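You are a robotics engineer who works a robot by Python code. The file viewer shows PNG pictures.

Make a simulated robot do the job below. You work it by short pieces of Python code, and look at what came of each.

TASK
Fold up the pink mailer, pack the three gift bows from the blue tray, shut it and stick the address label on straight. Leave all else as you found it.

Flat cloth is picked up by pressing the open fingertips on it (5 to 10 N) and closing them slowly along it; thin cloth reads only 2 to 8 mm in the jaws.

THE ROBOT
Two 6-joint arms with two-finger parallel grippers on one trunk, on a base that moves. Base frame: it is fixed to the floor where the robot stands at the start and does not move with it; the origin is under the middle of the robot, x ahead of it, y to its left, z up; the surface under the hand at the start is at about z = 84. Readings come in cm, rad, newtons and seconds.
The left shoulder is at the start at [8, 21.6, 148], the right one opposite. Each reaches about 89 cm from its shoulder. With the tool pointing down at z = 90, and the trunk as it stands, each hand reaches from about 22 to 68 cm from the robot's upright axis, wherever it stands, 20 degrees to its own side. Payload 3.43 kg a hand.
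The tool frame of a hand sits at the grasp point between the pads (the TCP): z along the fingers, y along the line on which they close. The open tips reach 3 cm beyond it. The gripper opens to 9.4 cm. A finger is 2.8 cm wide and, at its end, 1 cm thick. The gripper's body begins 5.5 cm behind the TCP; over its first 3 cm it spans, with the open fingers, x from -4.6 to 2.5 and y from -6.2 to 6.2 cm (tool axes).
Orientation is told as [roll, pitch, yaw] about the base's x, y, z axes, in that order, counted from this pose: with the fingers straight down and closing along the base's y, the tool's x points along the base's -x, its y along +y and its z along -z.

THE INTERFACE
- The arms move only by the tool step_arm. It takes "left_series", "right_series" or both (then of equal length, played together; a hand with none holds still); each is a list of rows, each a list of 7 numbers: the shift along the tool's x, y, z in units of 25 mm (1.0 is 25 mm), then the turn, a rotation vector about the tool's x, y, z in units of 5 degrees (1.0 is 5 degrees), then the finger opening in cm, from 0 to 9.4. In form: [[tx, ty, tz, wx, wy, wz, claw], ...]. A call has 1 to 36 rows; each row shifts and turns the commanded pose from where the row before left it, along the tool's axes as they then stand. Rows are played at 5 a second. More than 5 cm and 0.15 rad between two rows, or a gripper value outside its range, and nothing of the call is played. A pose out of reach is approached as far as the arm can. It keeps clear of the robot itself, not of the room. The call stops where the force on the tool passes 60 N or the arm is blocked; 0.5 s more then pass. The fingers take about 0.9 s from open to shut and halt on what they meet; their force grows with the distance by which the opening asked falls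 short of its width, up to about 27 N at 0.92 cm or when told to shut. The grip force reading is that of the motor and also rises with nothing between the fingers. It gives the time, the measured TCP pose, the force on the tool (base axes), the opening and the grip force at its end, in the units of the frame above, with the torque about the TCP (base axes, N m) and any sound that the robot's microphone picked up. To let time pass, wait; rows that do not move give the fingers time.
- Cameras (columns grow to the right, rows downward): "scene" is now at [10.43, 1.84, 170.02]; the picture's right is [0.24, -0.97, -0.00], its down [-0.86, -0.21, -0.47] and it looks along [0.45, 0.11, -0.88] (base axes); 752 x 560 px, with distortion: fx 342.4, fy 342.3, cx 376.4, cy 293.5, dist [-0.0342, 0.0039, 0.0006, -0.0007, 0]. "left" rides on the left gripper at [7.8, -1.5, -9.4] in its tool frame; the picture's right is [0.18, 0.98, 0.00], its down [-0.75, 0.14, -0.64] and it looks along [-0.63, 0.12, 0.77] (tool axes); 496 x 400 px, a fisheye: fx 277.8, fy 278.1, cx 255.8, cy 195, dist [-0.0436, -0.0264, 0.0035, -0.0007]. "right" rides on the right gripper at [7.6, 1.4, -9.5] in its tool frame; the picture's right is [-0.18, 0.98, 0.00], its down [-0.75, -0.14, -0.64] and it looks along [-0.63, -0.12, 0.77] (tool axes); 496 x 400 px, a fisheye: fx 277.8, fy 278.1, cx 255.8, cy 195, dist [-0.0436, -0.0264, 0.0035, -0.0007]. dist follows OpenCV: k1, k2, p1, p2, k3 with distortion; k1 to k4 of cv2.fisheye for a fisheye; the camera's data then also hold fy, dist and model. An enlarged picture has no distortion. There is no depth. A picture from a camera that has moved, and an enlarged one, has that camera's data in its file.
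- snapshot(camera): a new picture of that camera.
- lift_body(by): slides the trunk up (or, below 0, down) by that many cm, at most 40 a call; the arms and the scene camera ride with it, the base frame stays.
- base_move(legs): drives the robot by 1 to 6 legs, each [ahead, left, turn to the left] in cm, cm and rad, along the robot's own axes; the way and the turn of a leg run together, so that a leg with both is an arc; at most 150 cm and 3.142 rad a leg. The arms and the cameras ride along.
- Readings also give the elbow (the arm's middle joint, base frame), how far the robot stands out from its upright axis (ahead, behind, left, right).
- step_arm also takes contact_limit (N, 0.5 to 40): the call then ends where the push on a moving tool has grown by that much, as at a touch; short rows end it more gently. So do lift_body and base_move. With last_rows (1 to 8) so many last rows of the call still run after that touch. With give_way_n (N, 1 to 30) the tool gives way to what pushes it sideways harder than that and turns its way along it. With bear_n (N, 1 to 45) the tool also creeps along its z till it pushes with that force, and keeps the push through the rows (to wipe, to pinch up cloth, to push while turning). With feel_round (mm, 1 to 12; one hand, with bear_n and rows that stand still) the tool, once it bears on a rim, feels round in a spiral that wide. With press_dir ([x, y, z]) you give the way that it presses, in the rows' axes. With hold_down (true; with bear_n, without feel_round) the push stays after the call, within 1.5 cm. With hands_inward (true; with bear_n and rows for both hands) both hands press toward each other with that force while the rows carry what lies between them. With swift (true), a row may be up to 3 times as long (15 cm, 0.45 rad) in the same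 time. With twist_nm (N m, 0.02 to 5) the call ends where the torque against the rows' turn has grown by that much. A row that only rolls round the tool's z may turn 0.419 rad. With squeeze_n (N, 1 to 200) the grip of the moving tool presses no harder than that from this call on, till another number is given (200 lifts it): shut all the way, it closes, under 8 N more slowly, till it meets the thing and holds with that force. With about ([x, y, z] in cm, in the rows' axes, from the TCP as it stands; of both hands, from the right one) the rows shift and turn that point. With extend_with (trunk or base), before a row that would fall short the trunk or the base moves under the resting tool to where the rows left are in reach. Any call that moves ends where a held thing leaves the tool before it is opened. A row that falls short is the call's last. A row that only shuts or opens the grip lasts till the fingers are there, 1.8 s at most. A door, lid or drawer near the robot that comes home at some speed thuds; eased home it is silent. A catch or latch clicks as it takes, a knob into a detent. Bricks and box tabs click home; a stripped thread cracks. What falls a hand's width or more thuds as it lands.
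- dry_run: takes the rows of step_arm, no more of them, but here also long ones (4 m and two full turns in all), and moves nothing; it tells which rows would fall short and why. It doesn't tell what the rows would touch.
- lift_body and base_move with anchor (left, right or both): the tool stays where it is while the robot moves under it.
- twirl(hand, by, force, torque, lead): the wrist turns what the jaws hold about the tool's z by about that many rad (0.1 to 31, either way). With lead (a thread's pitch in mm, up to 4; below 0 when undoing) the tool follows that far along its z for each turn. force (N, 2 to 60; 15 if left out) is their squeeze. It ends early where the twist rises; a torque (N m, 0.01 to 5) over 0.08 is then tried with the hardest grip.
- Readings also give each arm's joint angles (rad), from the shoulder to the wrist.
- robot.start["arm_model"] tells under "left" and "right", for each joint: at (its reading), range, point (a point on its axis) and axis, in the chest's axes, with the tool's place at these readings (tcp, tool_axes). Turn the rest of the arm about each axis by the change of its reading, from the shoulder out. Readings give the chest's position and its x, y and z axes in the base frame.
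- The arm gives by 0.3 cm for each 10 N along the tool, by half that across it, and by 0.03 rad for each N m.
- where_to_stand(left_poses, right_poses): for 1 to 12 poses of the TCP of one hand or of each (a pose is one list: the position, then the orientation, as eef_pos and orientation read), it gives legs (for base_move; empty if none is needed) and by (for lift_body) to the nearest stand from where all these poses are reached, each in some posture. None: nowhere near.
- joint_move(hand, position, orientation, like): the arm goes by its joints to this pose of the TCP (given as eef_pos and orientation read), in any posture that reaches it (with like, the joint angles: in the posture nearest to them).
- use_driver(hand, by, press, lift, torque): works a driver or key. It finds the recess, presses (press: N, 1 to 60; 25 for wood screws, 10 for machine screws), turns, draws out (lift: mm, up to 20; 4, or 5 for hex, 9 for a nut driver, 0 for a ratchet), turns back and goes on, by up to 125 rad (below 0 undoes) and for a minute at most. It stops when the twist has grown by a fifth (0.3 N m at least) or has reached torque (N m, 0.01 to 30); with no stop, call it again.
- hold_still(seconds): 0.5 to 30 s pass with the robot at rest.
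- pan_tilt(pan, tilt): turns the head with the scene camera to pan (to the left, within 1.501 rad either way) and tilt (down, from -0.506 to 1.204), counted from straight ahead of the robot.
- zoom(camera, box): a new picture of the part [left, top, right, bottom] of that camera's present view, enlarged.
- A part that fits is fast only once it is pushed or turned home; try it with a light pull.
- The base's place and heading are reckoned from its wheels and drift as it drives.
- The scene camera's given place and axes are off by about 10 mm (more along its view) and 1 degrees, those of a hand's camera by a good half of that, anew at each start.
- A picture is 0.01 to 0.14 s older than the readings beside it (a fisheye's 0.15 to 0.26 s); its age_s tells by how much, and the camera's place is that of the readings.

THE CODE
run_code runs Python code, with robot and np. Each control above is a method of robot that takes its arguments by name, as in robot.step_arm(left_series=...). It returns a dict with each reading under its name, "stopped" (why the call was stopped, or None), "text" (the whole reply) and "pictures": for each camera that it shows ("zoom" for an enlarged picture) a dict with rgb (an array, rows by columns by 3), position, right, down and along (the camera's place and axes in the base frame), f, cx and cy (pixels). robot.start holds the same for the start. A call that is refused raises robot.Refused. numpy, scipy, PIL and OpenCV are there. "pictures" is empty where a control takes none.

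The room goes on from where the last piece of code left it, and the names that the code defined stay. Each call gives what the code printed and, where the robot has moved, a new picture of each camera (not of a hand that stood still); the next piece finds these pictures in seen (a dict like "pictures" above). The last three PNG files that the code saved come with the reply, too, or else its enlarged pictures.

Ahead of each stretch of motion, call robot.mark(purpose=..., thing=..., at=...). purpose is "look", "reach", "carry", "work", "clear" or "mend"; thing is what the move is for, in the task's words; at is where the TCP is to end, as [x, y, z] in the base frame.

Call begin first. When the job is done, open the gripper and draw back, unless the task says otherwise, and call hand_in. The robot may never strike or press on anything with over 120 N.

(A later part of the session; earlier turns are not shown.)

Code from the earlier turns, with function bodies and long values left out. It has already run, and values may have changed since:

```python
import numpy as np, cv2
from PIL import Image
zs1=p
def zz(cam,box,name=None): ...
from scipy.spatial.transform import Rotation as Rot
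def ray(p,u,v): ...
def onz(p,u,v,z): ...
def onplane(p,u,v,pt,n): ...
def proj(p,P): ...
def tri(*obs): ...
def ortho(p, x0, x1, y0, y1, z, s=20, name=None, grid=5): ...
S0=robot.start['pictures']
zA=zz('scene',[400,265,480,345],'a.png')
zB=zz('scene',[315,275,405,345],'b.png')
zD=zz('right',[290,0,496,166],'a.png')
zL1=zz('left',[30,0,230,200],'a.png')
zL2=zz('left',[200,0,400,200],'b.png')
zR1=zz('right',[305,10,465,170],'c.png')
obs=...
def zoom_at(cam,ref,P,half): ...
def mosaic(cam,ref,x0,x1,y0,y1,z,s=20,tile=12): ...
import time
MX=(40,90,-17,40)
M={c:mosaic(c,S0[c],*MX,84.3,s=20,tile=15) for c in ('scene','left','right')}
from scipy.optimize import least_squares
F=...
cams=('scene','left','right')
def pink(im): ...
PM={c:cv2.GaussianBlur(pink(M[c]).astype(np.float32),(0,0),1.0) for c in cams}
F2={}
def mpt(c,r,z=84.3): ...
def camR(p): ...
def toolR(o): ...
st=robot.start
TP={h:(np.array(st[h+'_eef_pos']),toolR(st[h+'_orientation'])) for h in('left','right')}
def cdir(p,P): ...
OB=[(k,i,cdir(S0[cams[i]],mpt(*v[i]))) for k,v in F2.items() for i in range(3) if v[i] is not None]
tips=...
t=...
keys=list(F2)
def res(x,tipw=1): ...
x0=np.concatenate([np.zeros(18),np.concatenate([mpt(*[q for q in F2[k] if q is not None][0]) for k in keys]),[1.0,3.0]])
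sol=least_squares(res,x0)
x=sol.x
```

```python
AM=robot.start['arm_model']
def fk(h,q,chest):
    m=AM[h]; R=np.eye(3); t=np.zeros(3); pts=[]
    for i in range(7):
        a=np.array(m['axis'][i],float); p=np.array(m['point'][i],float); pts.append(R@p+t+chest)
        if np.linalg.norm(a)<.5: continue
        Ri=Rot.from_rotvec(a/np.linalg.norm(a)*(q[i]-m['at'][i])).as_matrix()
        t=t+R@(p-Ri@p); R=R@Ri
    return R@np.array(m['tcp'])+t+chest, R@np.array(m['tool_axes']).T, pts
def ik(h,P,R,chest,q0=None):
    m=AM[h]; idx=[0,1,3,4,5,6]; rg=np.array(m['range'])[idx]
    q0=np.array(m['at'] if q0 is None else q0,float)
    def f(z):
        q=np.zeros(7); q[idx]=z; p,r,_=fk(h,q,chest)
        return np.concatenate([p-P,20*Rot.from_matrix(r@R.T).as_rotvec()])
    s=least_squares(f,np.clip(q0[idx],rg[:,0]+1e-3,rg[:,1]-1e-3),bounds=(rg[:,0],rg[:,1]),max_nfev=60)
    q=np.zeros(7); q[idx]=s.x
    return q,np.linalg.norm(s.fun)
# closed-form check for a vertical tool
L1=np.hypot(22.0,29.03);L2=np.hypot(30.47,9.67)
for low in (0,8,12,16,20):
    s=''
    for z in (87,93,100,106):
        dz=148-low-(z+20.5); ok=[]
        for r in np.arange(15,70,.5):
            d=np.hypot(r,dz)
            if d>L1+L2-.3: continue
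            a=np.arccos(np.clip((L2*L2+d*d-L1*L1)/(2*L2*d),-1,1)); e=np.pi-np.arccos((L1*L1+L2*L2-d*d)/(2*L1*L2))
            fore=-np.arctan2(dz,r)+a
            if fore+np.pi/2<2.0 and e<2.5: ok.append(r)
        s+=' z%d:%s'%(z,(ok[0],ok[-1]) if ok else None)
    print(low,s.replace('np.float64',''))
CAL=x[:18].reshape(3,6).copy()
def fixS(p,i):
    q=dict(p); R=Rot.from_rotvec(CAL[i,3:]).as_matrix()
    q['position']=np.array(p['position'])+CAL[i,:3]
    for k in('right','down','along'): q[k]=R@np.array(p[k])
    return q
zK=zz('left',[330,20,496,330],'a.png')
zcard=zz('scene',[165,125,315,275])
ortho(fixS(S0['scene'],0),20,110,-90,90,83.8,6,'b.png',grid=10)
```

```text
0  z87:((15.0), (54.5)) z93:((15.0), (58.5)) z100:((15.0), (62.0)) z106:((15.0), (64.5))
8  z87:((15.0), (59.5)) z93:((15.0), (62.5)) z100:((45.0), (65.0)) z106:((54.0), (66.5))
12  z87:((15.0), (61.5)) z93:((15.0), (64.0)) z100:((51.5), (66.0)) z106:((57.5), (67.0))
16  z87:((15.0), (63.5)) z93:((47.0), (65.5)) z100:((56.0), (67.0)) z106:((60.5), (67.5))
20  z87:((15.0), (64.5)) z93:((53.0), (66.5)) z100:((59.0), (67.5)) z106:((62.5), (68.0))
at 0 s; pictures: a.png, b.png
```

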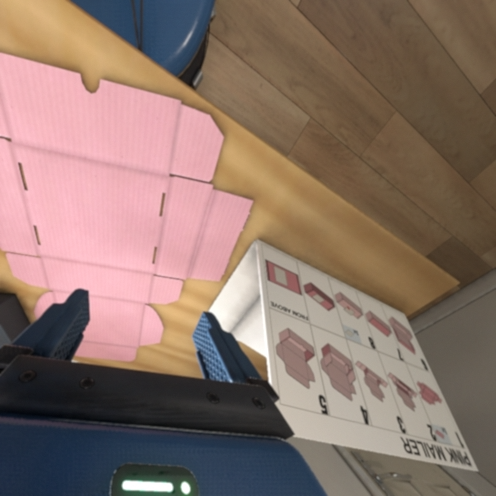

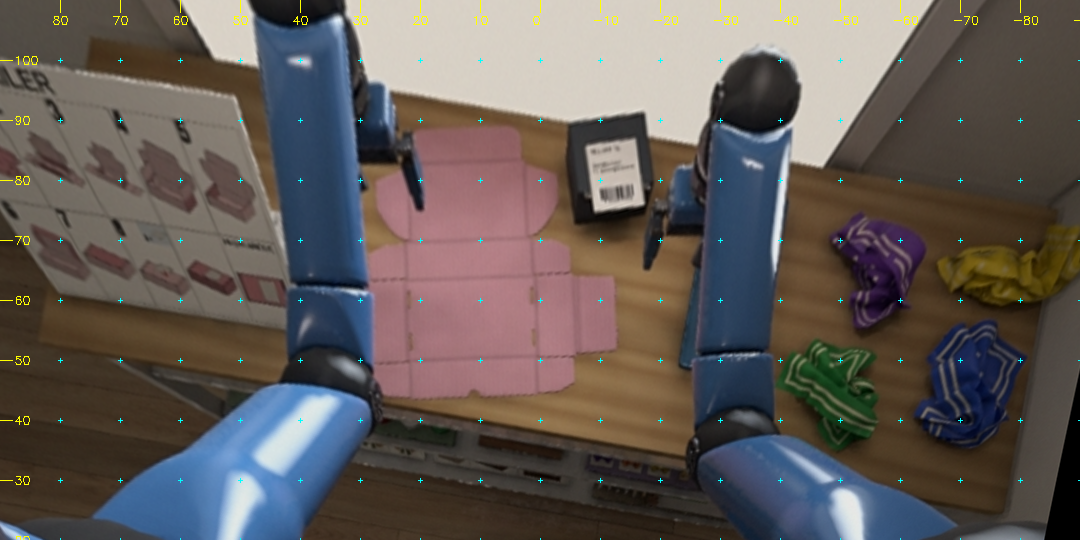

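```python
from scipy.spatial.transform import Slerp
from scipy.interpolate import PchipInterpolator
D=np.deg2rad
def Rx(a): return Rot.from_euler('x',a,degrees=True).as_matrix()
def Ry(a): return Rot.from_euler('y',a,degrees=True).as_matrix()
def Rz(a): return Rot.from_euler('z',a,degrees=True).as_matrix()
R0=np.diag([-1,1,-1.])
def ori(yaw=0,fwd=0,side=0,frame=0):
    # yaw about the vertical, then the fingers swung forward (+u) and to the left (+v), in a frame turned by `frame`
    return Rz(frame)@Rx(side)@Ry(-fwd)@Rz(yaw)@R0
# camera corrections in each camera's own frame
CC={}
for i,c in enumerate(cams):
    Rc=camR(S0[c]); CC[c]=np.concatenate([Rc.T@CAL[i,:3],Rc.T@CAL[i,3:]])
def fix(p,c,cc=None):
    cc=CC[c] if cc is None else cc
    q=dict(p); Rc=camR(p); q['position']=np.array(p['position'])+Rc@cc[:3]; Rn=Rc@Rot.from_rotvec(cc[3:]).as_matrix()
    q['right'],q['down'],q['along']=Rn.T
    return q
ST=dict(robot.start)
def upd(r):
    for k,v in r.items():
        if k not in('pictures','text'): ST[k]=v
    return r
def pose(h): return np.array(ST[h+'_eef_pos'],float),toolR(ST[h+'_orientation'])
OPEN={'left':9.4,'right':9.4}
def rows_of(h,poses,start=None):
    P,R=pose(h) if start is None else start; out=[]
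    for Pn,Rn,o in poses:
        out.append([*(R.T@(Pn-P)/2.5),*(Rot.from_matrix(R.T@Rn).as_rotvec()/D(5)),float(np.clip(o,0,9.4))]); P,R=Pn,Rn
    return [[float(a) for a in r] for r in out]
def path(h,wps,v=3.0,w=0.12,n=None,start=None,ease=True):
    P,R=pose(h) if start is None else start
    W=[(P,R,OPEN[h])]+[(np.array(a,float),b,c) for a,b,c in wps]
    T=[0]
    for a,b in zip(W,W[1:]):
        T.append(T[-1]+max(np.linalg.norm(b[0]-a[0])/v,Rot.from_matrix(a[1].T@b[1]).magnitude()/w,abs(b[2]-a[2])/2.5,1e-3))
    T=np.array(T); N=n or int(np.ceil(T[-1]*(1.2 if ease else 1)+(1 if ease else 0)))
    s=np.arange(1,N+1)/N
    if ease:
        e=min(0.25,2.5/N); s=np.where(s<e,s*s/(2*e),np.where(s>1-e,1-e-(1-s)**2/(2*e),s-e/2))/(1-e)
    t=np.clip(s*T[-1],0,T[-1])
    Ps=PchipInterpolator(T,np.array([a[0] for a in W]))(t); Rs=Slerp(T,Rot.from_matrix([a[1] for a in W]))(t).as_matrix(); Os=np.interp(t,T,[a[2] for a in W])
    return list(zip(Ps,Rs,Os))
def show(r,hands=('left','right')):
    print('stopped:',r.get('stopped'),'| clock',r.get('clock'),'| chest z',r['chest position'][2] if 'chest position' in r else None)
    for h in hands:
        if h+'_eef_pos' in r: print(h,r[h+'_eef_pos'],np.round(np.rad2deg(r[h+'_orientation']),1),'F',r[h+'_ft_force'],'T',r[h+'_wrist_torque'],'w',r[h+'_width'],'g',r[h+'_gripper_force'])
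    known=('clock','left_','right_','trunk','robot x','stands','chest','head')
    for l in r['text'].split('\n'):
        if l.strip() and not l.startswith(known): print('  >',l)
def run(left=None,right=None,dry=False,quiet=False,**kw):
    a={}; n=max(len(x) for x in(left,right) if x is not None)
    for h,ps in(('left',left),('right',right)):
        if ps is not None:
            ps=list(ps)+[ps[-1]]*(n-len(ps)); a[h+'_series']=rows_of(h,ps)
    if dry:
        r=robot.dry_run(**a); print(r['text']); return r
    r=upd(robot.step_arm(**a,**kw))
    for h,ps in(('left',left),('right',right)):
        if ps is not None: OPEN[h]=float(ps[-1][2])
    if not quiet: show(r)
    return r
def both(lw,rw,**k):
    n=max(len(path('left',lw,**k)),len(path('right',rw,**k)))
    return dict(left=path('left',lw,n=n,**k),right=path('right',rw,n=n,**k))
BOX={'C':np.array([56.69,11.22,83.95]),'yaw':2.2}
def B(u,v,z=0): return BOX['C']+Rz(BOX['yaw'])@np.array([u,v,z],float)
def Bi(P): return Rz(-BOX['yaw'])@(np.array(P)-BOX['C'])
def bo(yaw=0,fwd=0,side=0): return ori(yaw,fwd,side,BOX['yaw'])
def tcp(tip,R,y=0,x=0,z=3.0): return np.array(tip)-R@np.array([x,y,z])
Rh=bo(0,20)
Ph=tcp(B(0.0,-5.5,0),Rh,x=1.3)
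Rl=bo(-90,40)
Pl=tcp(np.array([36.5,17.2,90]),Rl,y=-2.5)
mv=both([(Pl,Rl,5)],[(Ph+[-1,-6,8],Rh,7),(Ph+[0,0,2],Rh,7)])
print(Ph,Pl,len(mv['left']))
run(**mv,dry=True)
for h,P,R in(('left',Pl,Rl),('right',Ph,Rh)):
    q,e=ik(h,P,R,np.array(ST['chest position'])); print(h,q.round(2),e,np.round(fk(h,q,np.array(ST['chest position']))[2],1)[[3,5]])
```

```text
[57.0965288   5.73156031 87.21370405] [36.48675805 17.1994913  93.90510235] 18
every row is in reach
left [-0.32 -0.54  0.    2.06 -0.3  -0.87 -1.1 ] 5.890319131635654e-11 [[ -6.6  26.6 115. ]
 [ 23.3  16.7 109.6]]
right [-0.57  0.47  0.    0.87 -0.2  -1.04  0.61] 5.036557347713334e-12 [[ 24.8 -10.7 117.4]
 [ 50.1   5.5 106.5]]
at 0 s; pictures: scene
```

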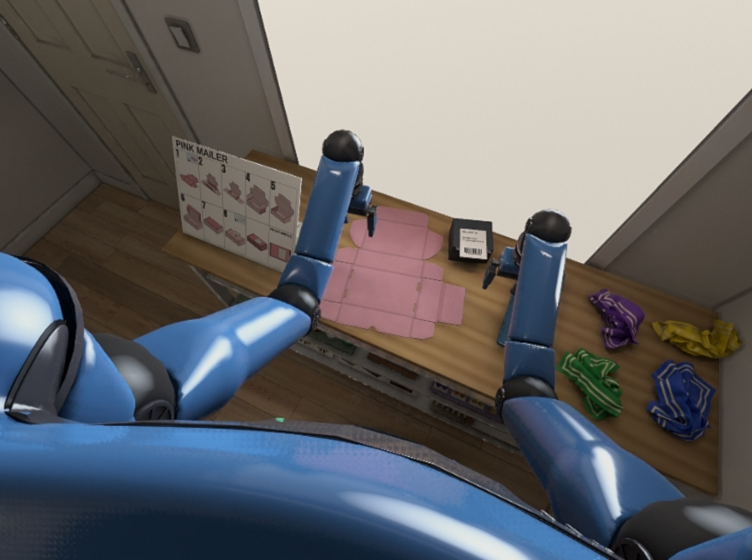

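```python
robot.mark(purpose='reach',thing='pink mailer',at=(Ph+[0,0,2]).round(1).tolist())
r=run(**mv)
print(r['text'])
```

```text
stopped: None | clock 4.5 | chest z 147.97
left [36.43, 17.27, 94.03] [ 39.9   0.1 -87.5] F [-0.7, 0.9, -0.1] T [-0.01, 0.0, 0.03] w 4.98 g 0.1
right [56.86, 5.74, 89.02] [  0.  -19.9   2.1] F [0.3, -0.2, 0.1] T [0.02, 0.01, -0.01] w 7.0 g 0.0
  > left joints allow a turn about the tool's z of: [1.92, -4.014]
  > right joints allow a turn about the tool's z of: [2.269, -3.491]
clock: 4.5
left_eef_pos: [36.43, 17.27, 94.03]
left_orientation: [0.696, 0.001, -1.527]
left_ft_force: [-0.7, 0.9, -0.1]
left_wrist_torque: [-0.01, 0.0, 0.03]
left_width: 4.98
left_gripper_force: 0.1
left_joint angles: [-0.316, -0.541, 0.0, 2.061, -0.297, -0.876, -1.096]
left_elbow: [-6.76, 26.37, 115.26]
right_eef_pos: [56.86, 5.74, 89.02]
right_orientation: [0.0, -0.347, 0.036]
right_ft_force: [0.3, -0.2, 0.1]
right_wrist_torque: [0.02, 0.01, -0.01]
right_width: 7.0
right_gripper_force: 0.0
right_joint angles: [-0.572, 0.454, 0.0, 0.958, -0.195, -1.117, 0.597]
right_elbow: [24.23, -10.87, 116.81]
left joints allow a turn about the tool's z of: [1.92, -4.014]
right joints allow a turn about the tool's z of: [2.269, -3.491]
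trunk travel left (down, up): [-81.1, 2.9]
robot x, y, heading: [0.01, 0.14, -0.004]
stands out: [59.4, 33.2, 32.7, 31.2]
chest position: [0.13, 0.2, 147.97]
chest axes: [[1.0, 0.0, -0.0001], [0.0, 1.0, -0.0001], [0.0001, 0.0001, 1.0]]
head pan, tilt: [0.243, 1.084]
at 4 s; pictures: scene, right, left
```

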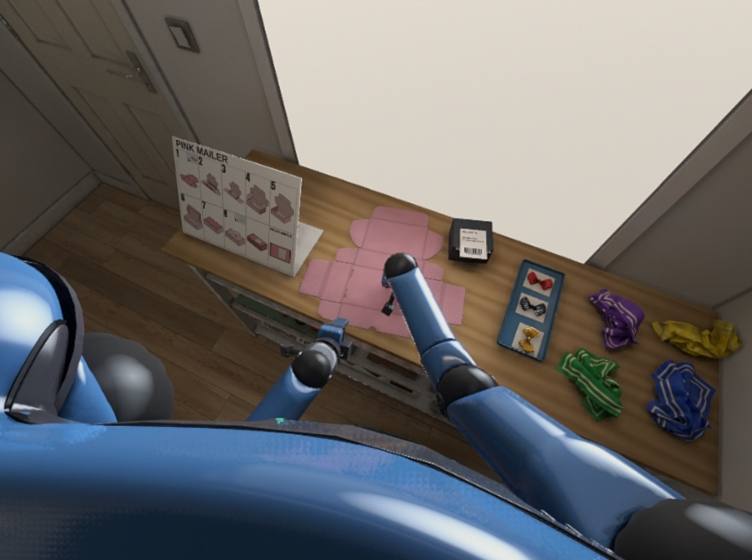

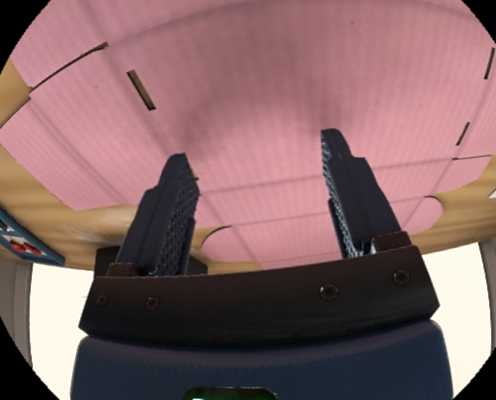

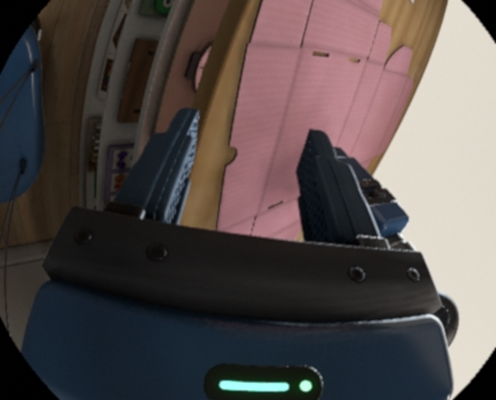

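```python
S1=dict(seen)
zTray=zz('scene',[485,250,580,370])
zStand=zz('scene',[265,165,365,305],'c.png')
zDisp=zz('scene',[435,205,505,275])
def pm(p): return {k:v for k,v in p.items() if k!='rgb'}
def mosaic2(cam,ref,x0,x1,y0,y1,z,s=20,boxes=None,name=None):
    H=int((x1-x0)*s); W=int((y1-y0)*s)
    xs=x1-(np.arange(H)+.5)/s; ys=y1-(np.arange(W)+.5)/s
    X,Y=np.meshgrid(xs,ys,indexing='ij'); P=np.stack([X.ravel(),Y.ravel(),np.full(X.size,z)],1)
    out=np.zeros((H*W,3),np.uint8); best=np.zeros(H*W)
    for b in [None]+list(boxes):
        p=fix(ref if b is None else zz(cam,b),cam)
        uv=proj(p,P); h,w=p['rgb'].shape[:2]; f=1 if b is None else p['f']
        ok=(uv[:,0]>1)&(uv[:,0]<w-2)&(uv[:,1]>1)&(uv[:,1]<h-2)&((P-p['position'])@p['along']>0)&(best<f)
        im=cv2.remap(p['rgb'],uv[:,0].reshape(H,W).astype(np.float32),uv[:,1].reshape(H,W).astype(np.float32),cv2.INTER_LINEAR).reshape(-1,3)
        out[ok]=im[ok]; best[ok]=f
    out=out.reshape(H,W,3)
    if name: Image.fromarray(out).save(name)
    return out
def overlay(im,pts,x1,y1,s=20,name=None):
    im=im.copy()
    for P in pts: cv2.drawMarker(im,(int((y1-P[1])*s),int((x1-P[0])*s)),(0,0,255),cv2.MARKER_CROSS,9,1)
    if name: Image.fromarray(im).save(name)
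PTS=dict(zip(keys,x[18:-2].reshape(-1,3)))
mr=mosaic2('right',S1['right'],*MX,83.95,boxes=[[20,20,180,140],[0,120,160,240],[380,30,496,240],[180,150,330,270]])
ml=mosaic2('left',S1['left'],*MX,83.95,boxes=[[220,0,330,120],[300,0,420,130],[200,110,320,240]])
overlay(mr,PTS.values(),90,40,name='a.png'); overlay(ml,PTS.values(),90,40,name='b.png')
```

```text
at 4 s; pictures: c.png, a.png, b.png
```

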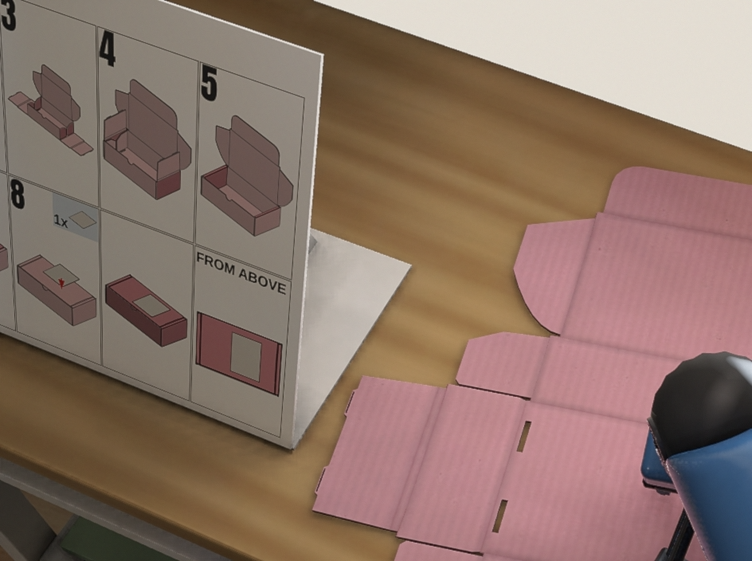

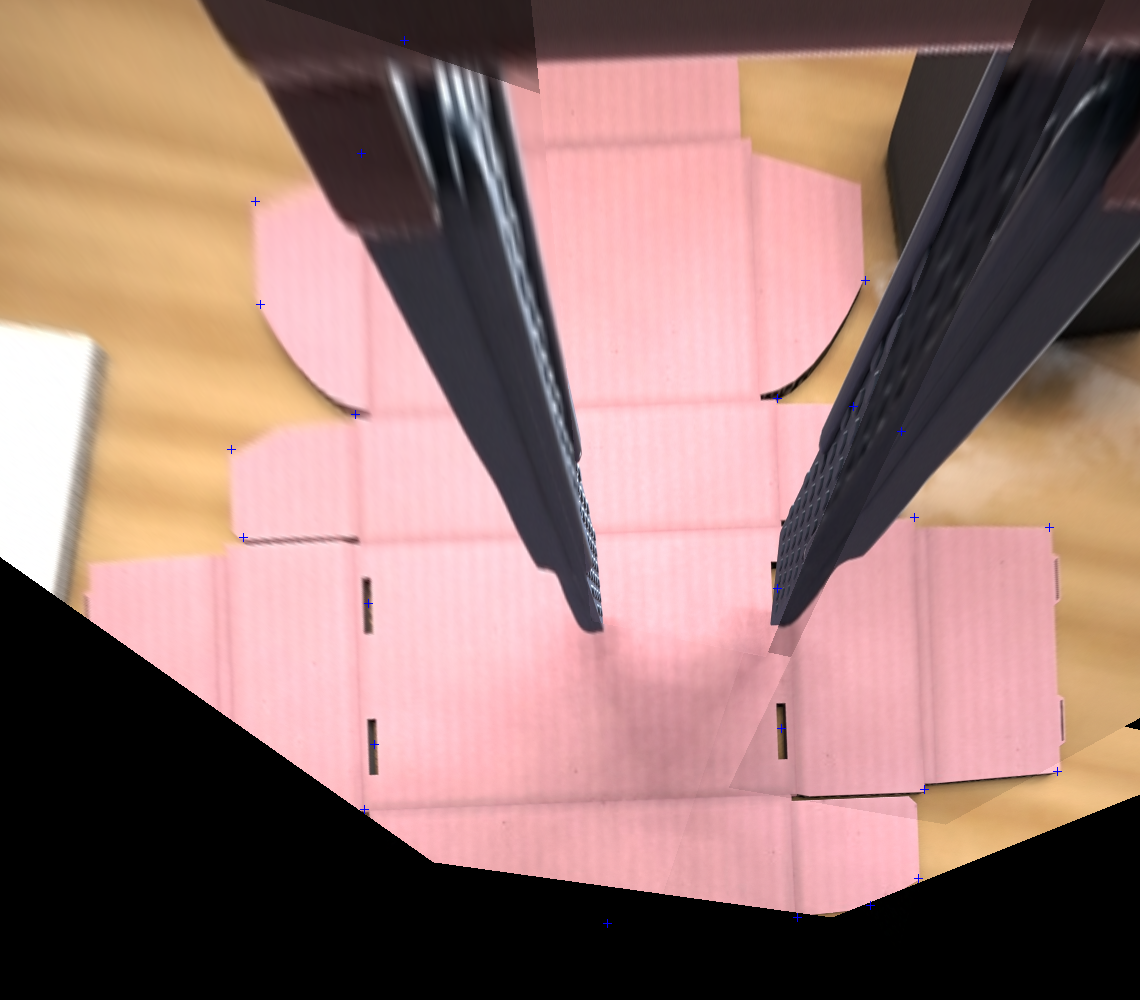

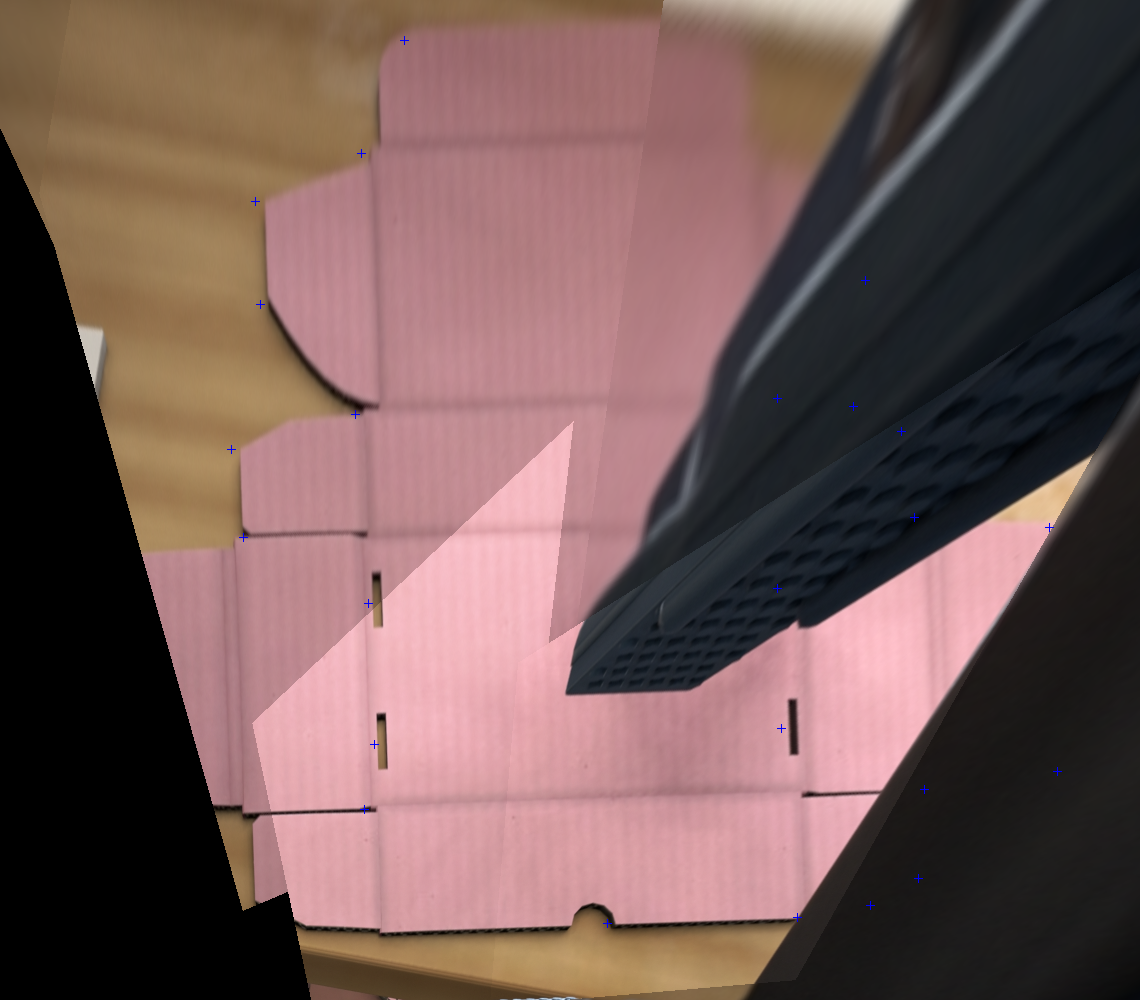

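```python
robot.mark(purpose='reach',thing='pink mailer',at=Ph.round(1).tolist())
P,R=pose('right')
r=run(right=[(P+(Ph+[0,0,-0.8]-P)*k/7,Rh,7) for k in range(1,8)],contact_limit=5)
P,R=pose('right'); print(P+R@[1.3,3.5,3],P+R@[1.3,-3.5,3])
```

```text
stopped: stopped in row 6 (right hand): the force on the tool changed by as much as was asked; the commanded pose now lies on the row's line, as far along as the tool got | clock 6.2 | chest z 147.96
left [36.46, 17.28, 94.02] [ 39.9   0.1 -87.4] F [0.7, -0.3, -0.5] T [-0.02, 0.0, -0.02] w 4.98 g 0.0
right [57.23, 5.69, 87.56] [  0.  -19.9   2.1] F [0.9, 0.2, 0.5] T [0.02, -0.01, -0.03] w 7.0 g 0.0
  > right joints allow a turn about the tool's z of: [2.269, -3.491]
  > stopped in row 6 (right hand): the force on the tool changed by as much as was asked; the commanded pose now lies on the row's line, as far along as the tool got
[56.9018764   9.18045167 84.29670687] [57.15382197  2.18498718 84.29670687]
at 6 s; pictures: scene, right
```

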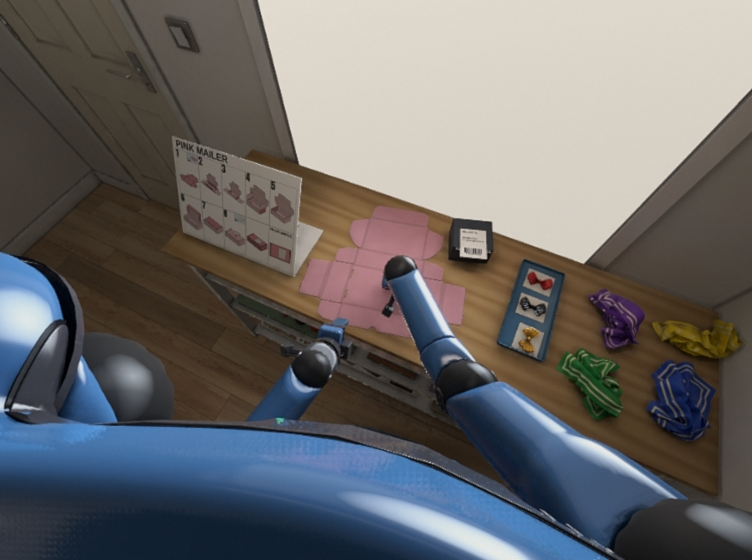

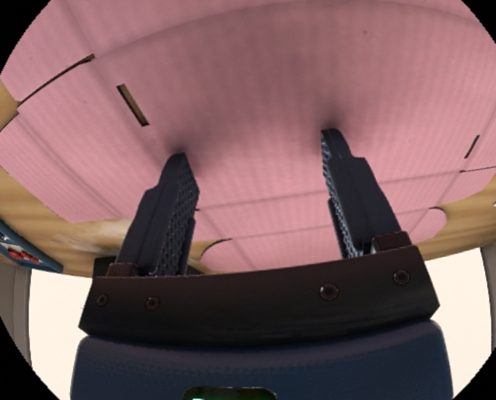

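```python
# general observation list: (camera, uncorrected picture pose, direction in the camera frame, point name, sigma in cm)
OBS=[(cams[i],pm(S0[cams[i]]),d,k,0.05) for k,i,d in OB]
def addobs(cam,ref,name,P,sig=0.06):
    OBS.append((cam,pm(ref),cdir(fix(ref,cam),np.array(P,float)),name,sig))
for k,(c,r_) in {'slotLB':(367,605),'slotLF':(373,746),'slotRF':(782,731),'RinB':(1052,528),'RinF':(1059,772),'lfL1':(254,205),'eLB':(231,451)}.items(): addobs('right',S1['right'],k,mpt(c,r_,83.95),0.06)
for k,(c,r_) in {'slotLB':(377,600),'slotLF':(382,741),'slotRF':(793,727),'lfL1':(266,202),'eLB':(241,448),'notchR':(614,923),'lidL':(371,150),'eLB3':(250,533)}.items(): addobs('left',S1['left'],k,mpt(c,r_,83.95),0.06)
def BA(ztop=84.17,zs=0.1):
    names=list(PTS); n=len(names)
    def f(x):
        C=dict(zip(cams,x[:18].reshape(3,6))); Pn=x[18:18+3*n].reshape(-1,3); w,tz=x[-2:]; r=[]
        for c,p,d,k,sg in OBS:
            q=fix(p,c,C[c]); dw=camR(q)@d; v=Pn[names.index(k)]-q['position']; r+=list((v-dw*(v@dw))/sg)
        for h,sy,sx,P in tips:
            t,R=TP[h]; X=t+R@np.array([sx*w,sy*4.7,tz]); q=fix(S0[h],h,C[h]); dw=camR(q)@cdir(S0[h],P); v=X-q['position']; r+=list((v-dw*(v@dw))/0.04)
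        r+=list(C['scene'][:3]/[1,1,2])+list(C['scene'][3:]/0.017)
        for h in('left','right'): r+=list(C[h][:3]/0.6)+list(C[h][3:]/0.01)
        r+=[(tz-3)/0.1]+[(Pn[names.index(k),2]-ztop)/zs for k in('slotLB','slotLF','slotRB','slotRF')]
        return np.array(r)
    s=least_squares(f,np.concatenate([*[CC[c] for c in cams],np.concatenate([PTS[k] for k in names]),[1.3,3.0]]))
    print('cost',s.cost,len(s.fun),'tip',s.x[-2:].round(2))
    return dict(zip(cams,s.x[:18].reshape(3,6))),dict(zip(names,s.x[18:-2].reshape(-1,3)))
CC,PTS=BA()
for c in cams: print(c,CC[c].round(3))
sl=np.array([PTS[k] for k in('slotLB','slotLF','slotRB','slotRF')]); BOX['C']=sl.mean(0)
d=(sl[0]+sl[1]-sl[2]-sl[3]); BOX['yaw']=float(np.rad2deg(np.arctan2(-d[0],d[1]))); print(BOX)
for k,P in PTS.items(): print(k,Bi(P).round(2))
sS=fix(zStand,'scene')
print('stand',onz(sS,293,448,84).round(1),onz(sS,411,266,84.3).round(1))
print('Lin',Bi(onz(sS,313,511,84.17)).round(2),Bi(onz(sS,361,376,84.17)).round(2))
```

```text
cost 17.479383848875923 278 tip [1.32 2.99]
scene [ 1.632 -1.3   -3.15  -0.009 -0.013 -0.015]
left [ 0.41   1.028  0.541  0.003 -0.002 -0.005]
right [ 0.211 -0.21  -0.052  0.006 -0.006 -0.004]
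{'C': array([56.44706367, 11.12438846, 84.15589853]), 'yaw': 2.3872582675640843}
slotLB [ 3.5  10.19 -0.  ]
slotLF [-3.5  10.19  0.03]
slotRB [ 3.510e+00 -1.021e+01 -1.000e-02]
slotRF [ -3.51 -10.17  -0.02]
RinF [ -6.16 -23.87   0.07]
RinB [  6.   -23.94   0.03]
RoutB [  6.75 -17.21  -0.04]
RoutF [-6.81e+00 -1.72e+01  1.00e-02]
FWR [-1.296e+01 -1.059e+01 -1.000e-02]
lidL [25.98  9.68 -0.13]
lfL1 [23.41 14.96 -0.09]
lfL2 [18.68 15.02 -0.05]
BWL [13.01 10.52 -0.09]
BWR [ 12.98 -10.57  -0.09]
eRB1 [ 1.112e+01 -1.675e+01 -1.000e-02]
eRB2 [ 1.245e+01 -1.435e+01 -1.000e-02]
eRF1 [-11.25 -16.69   0.04]
eRF2 [-12.5  -14.25   0.04]
notchR [-12.9   -1.06   0.  ]
eLB [11.28 16.62 -0.04]
eLB3 [7.03e+00 1.63e+01 1.00e-02]
tuckL [31.57  7.33 -0.07]
lfR2 [ 18.7  -15.21  -0.09]
cLF [-6.71 10.81 -0.03]
stand [54.1 38.2 84. ] [72.5 35.  84.3]
Lin [-6.080e+00  2.382e+01  1.000e-02] [6.050e+00 2.397e+01 1.000e-02]
at 6 s; pictures: none, as the robot has not moved
```

```python
def down_in(R): return [float(a) for a in R.T@np.array([0,0,-1.])]
P,R=pose('right'); Pe=P+[-5,-0.3,0]
robot.mark(purpose='work',thing='pink mailer',at=Pe.round(1).tolist())
ps=[(P,R,7)]*3+path('right',[(Pe,R,7)],n=8)+[(Pe,R,7)]*2
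r=run(right=ps,bear_n=15,press_dir=down_in(R),hold_down=True)
def blank_outline():
    pts=[(-12.98,10.58),(-12.98,-10.58),(12.98,10.58),(12.98,-10.58),(3.5,10.2),(-3.5,10.2),(3.5,-10.2),(-3.5,-10.2),(6.08,23.9),(-6.08,23.9),(6.08,-23.9),(-6.08,-23.9),(11.2,16.7),(11.2,-16.7),(-11.2,16.7),(-11.2,-16.7),(18.7,15.1),(18.7,-15.1),(26,9.7),(26,-9.7)]
    return [B(*p) for p in pts]
BOX['C']=BOX['C']+(pose('right')[0]-P)*[1,1,0]
MX=(35,85,-17,40)
im=mosaic2('scene',r['pictures']['scene'],*MX,84.16,boxes=[[285,250,385,350],[370,260,470,360],[335,200,450,290]])
overlay(im,blank_outline(),85,40,name='a.png')
im=mosaic2('left',robot.snapshot(camera='left')['pictures']['left'],*MX,84.16,boxes=[[170,0,290,120],[280,0,420,130],[150,110,300,240]])
overlay(im,blank_outline(),85,40,name='b.png')
```

```text
stopped: None | clock 8.9 | chest z 147.93
left [36.41, 17.25, 94.05] [ 39.9   0.1 -87.4] F [0.2, 0.9, -0.2] T [0.0, -0.02, -0.01] w 4.98 g 0.1
right [52.54, 5.61, 87.56] [  0.1 -21.1   2.3] F [6.8, -1.3, 13.7] T [-0.07, -0.13, 0.01] w 6.99 g 0.0
  > right joints allow a turn about the tool's z of: [2.269, -3.665]
Traceback (most recent call last):
  File "code16", line 12, in <module>
    im=mosaic2('scene',r['pictures']['scene'],*MX,84.16,boxes=[[285,250,385,350],[370,260,470,360],[335,200,450,290]])
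                       ~~~~~~~~~~~~~^^^^^^^^^
KeyError: 'scene'
at 9 s; pictures: scene, right
```

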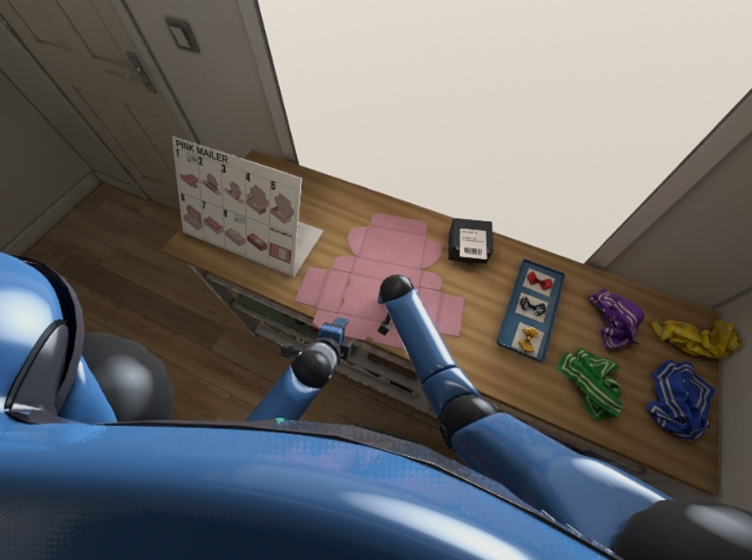

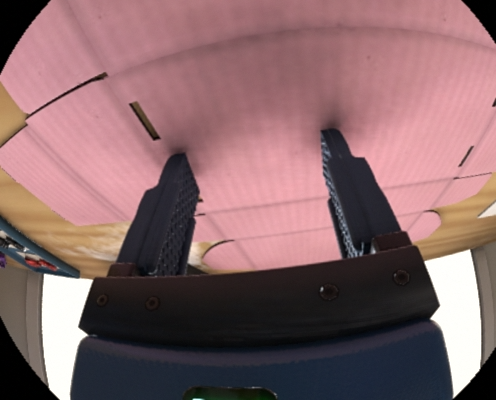

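```python
def snap(c): return robot.snapshot(camera=c)['pictures'][c]
im=mosaic2('scene',snap('scene'),*MX,84.16,boxes=[[285,250,385,350],[370,260,470,360],[335,200,450,290]])
overlay(im,blank_outline(),85,40,name='a.png')
im=mosaic2('left',snap('left'),*MX,84.16,boxes=[[170,0,290,120],[280,0,420,130],[150,110,300,240]])
overlay(im,blank_outline(),85,40,name='b.png')
print(BOX)
```

```text
{'C': array([51.75706367, 11.04438846, 84.15589853]), 'yaw': 2.3872582675640843}
at 9 s; pictures: a.png, b.png
```

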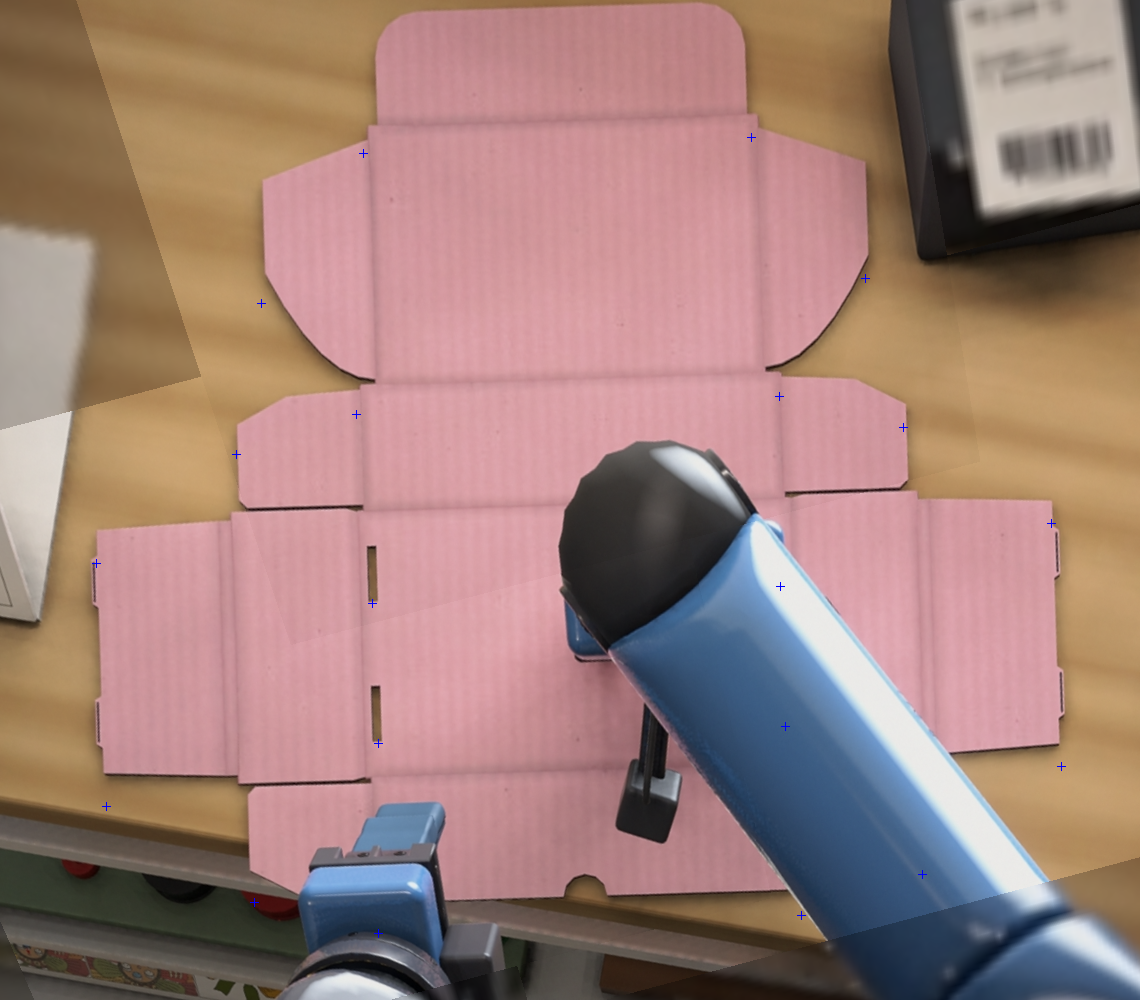

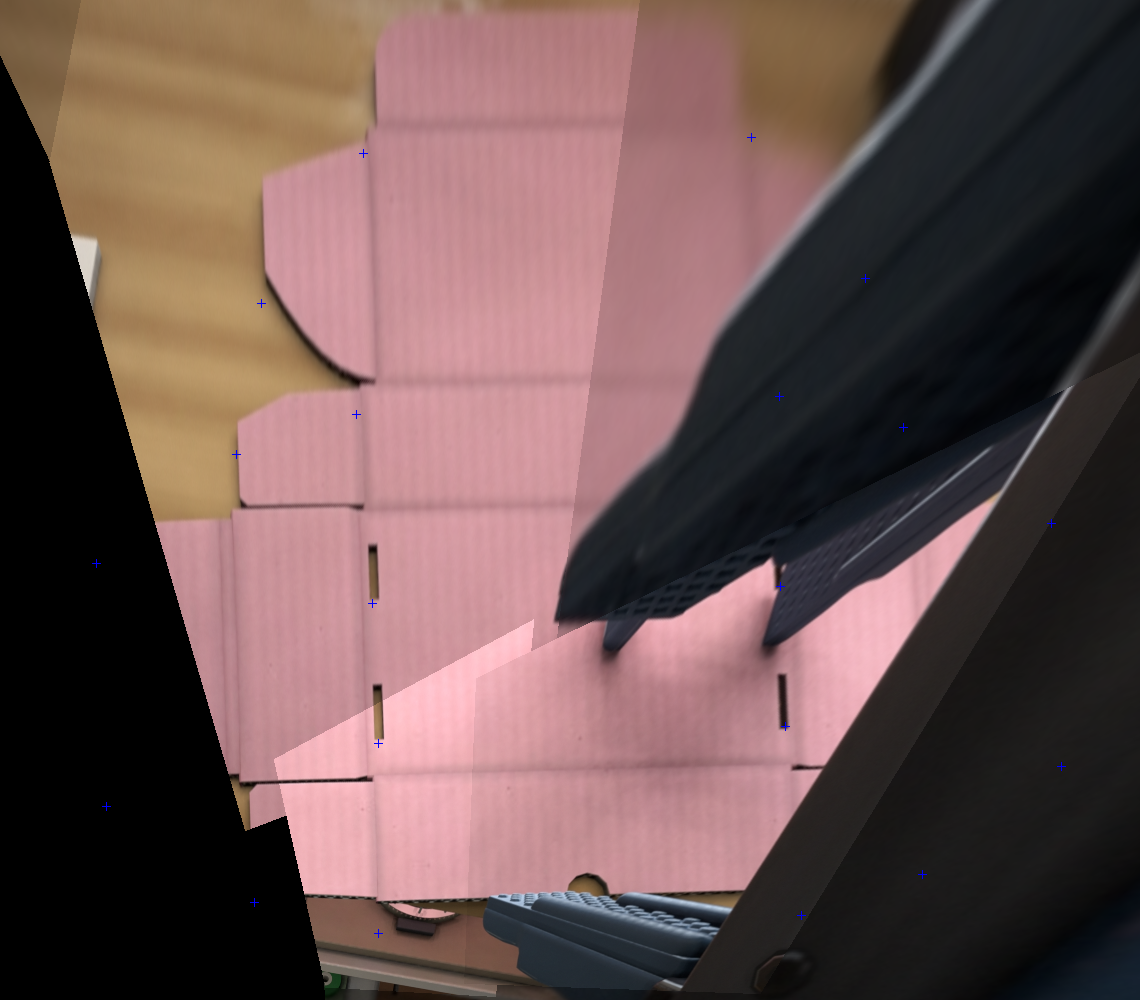

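```python
def fitbox(pairs,x1=85,y1=40,s=20):
    A=np.array([p[0] for p in pairs],float); Q=np.array([[x1-(p[1][1]+.5)/s,y1-(p[1][0]+.5)/s] for p in pairs])
    a=A-A.mean(0); q=Q-Q.mean(0); th=np.arctan2((a[:,0]*q[:,1]-a[:,1]*q[:,0]).sum(),(a*q).sum())
    Rm=Rz(np.rad2deg(th))[:2,:2]; c=Q.mean(0)-Rm@A.mean(0)
    print('C',c.round(2),'yaw',round(np.rad2deg(th),2),'res',np.abs(Q-A@Rm.T-c).max().round(2))
    BOX['C']=np.array([*c,84.16]); BOX['yaw']=float(np.rad2deg(th))
fitbox([((3.5,10.2),(372,573)),((-3.5,10.2),(377,713)),((6.05,23.93),(97,531)),((-6.1,23.85),(105,774)),((6.0,-23.94),(1051,501)),((-6.16,-23.87),(1058,744)),((12.98,10.57),(360,385)),((12.98,-10.57),(780,373)),((-3.5,-10.2),(783,701))])
Rl=bo(-90,35); VF=8.7
def front_tip(th,s):  # pad tip edge when the wall's edge (at angle th) lies s up the pad
    e=np.array([-6.7-6.28*np.cos(D(th)),6.28*np.sin(D(th))-0.1]); return e+s*np.array([np.sin(D(35)),-np.cos(D(35))])
t0=front_tip(0,1.2)
Pa=tcp(B(t0[0]-0.9,VF,t0[1]),Rl,y=-2.5)
robot.mark(purpose='reach',thing='front wall of the pink mailer',at=Pa.round(1).tolist())
r=run(left=path('left',[(Pa+[-1.0,0,2.5],Rl,5),(Pa,Rl,5)],v=2.2))
print(Pa)
p=zz('left',[130,30,330,230],'a.png')
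```

```text
C [53.12 11.08] yaw 1.81 res 0.11
stopped: None | clock 10.6 | chest z 147.93
left [39.93, 19.2, 86.94] [ 35.1  -0.3 -88.5] F [-0.2, -0.1, -0.1] T [0.0, 0.0, -0.02] w 4.98 g 0.1
right [52.49, 5.61, 87.56] [ -0.1 -21.    2.4] F [5.5, -0.3, 14.8] T [-0.02, -0.12, 0.01] w 6.99 g 0.0
  > left joints allow a turn about the tool's z of: [1.571, -4.363]
[39.98949328 19.37212787 86.96841477]
at 11 s; pictures: scene, left, a.png
```

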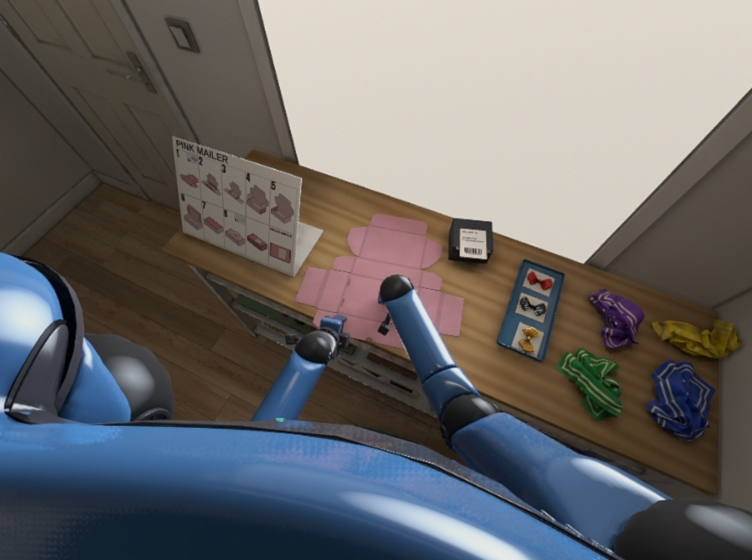

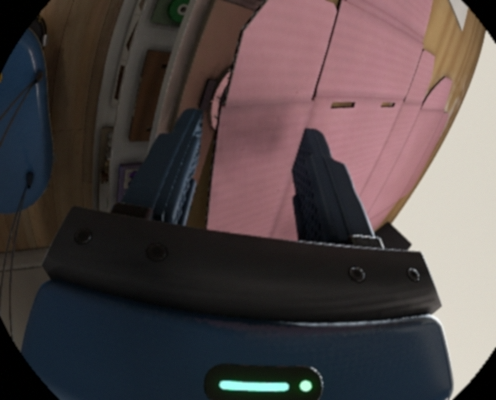

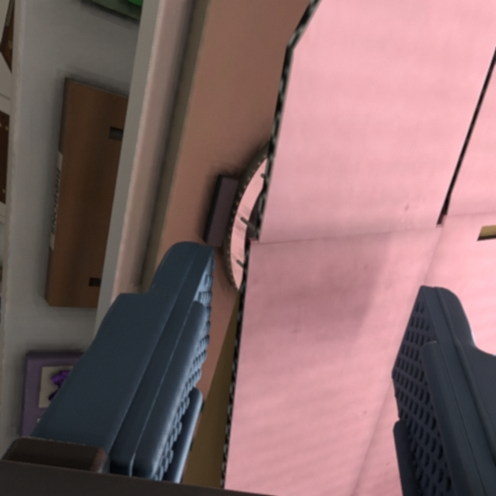

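```python
tips_=[front_tip(0,1.2)+[-0.45,0],front_tip(0,1.2)+[0.05,0]]
for th,s in((5,1.25),(12,1.3),(20,1.4),(28,1.5),(36,1.6),(44,1.7),(52,1.7),(60,1.7)): tips_.append(front_tip(th,s))
for a in(69,78,87,96,104,111,116,119): tips_.append(np.array([-6.7-4.55*np.cos(D(a)),4.55*np.sin(D(a))]))
ps=[(tcp(B(t[0],VF,t[1]),Rl,y=-2.5),Rl,5) for t in tips_]; ps+=[ps[-1]]*3
robot.mark(purpose='work',thing='front wall of the pink mailer',at=ps[-1][0].round(1).tolist())
r=run(left=ps,contact_limit=12)
p=zz('scene',[285,250,420,360],'a.png')
```

```text
stopped: None | clock 16.2 | chest z 148.07
left [48.64, 19.56, 92.08] [ 34.9   0.2 -88. ] F [-3.2, 0.1, 2.8] T [-0.06, 0.11, -0.07] w 5.03 g 0.7
right [52.5, 5.59, 87.59] [  0.1 -21.3   2.1] F [6.9, 2.0, 16.2] T [-0.1, -0.21, -0.04] w 6.99 g 0.1
  > left joints allow a turn about the tool's z of: [1.571, -4.363]
at 16 s; pictures: scene, left, a.png
```

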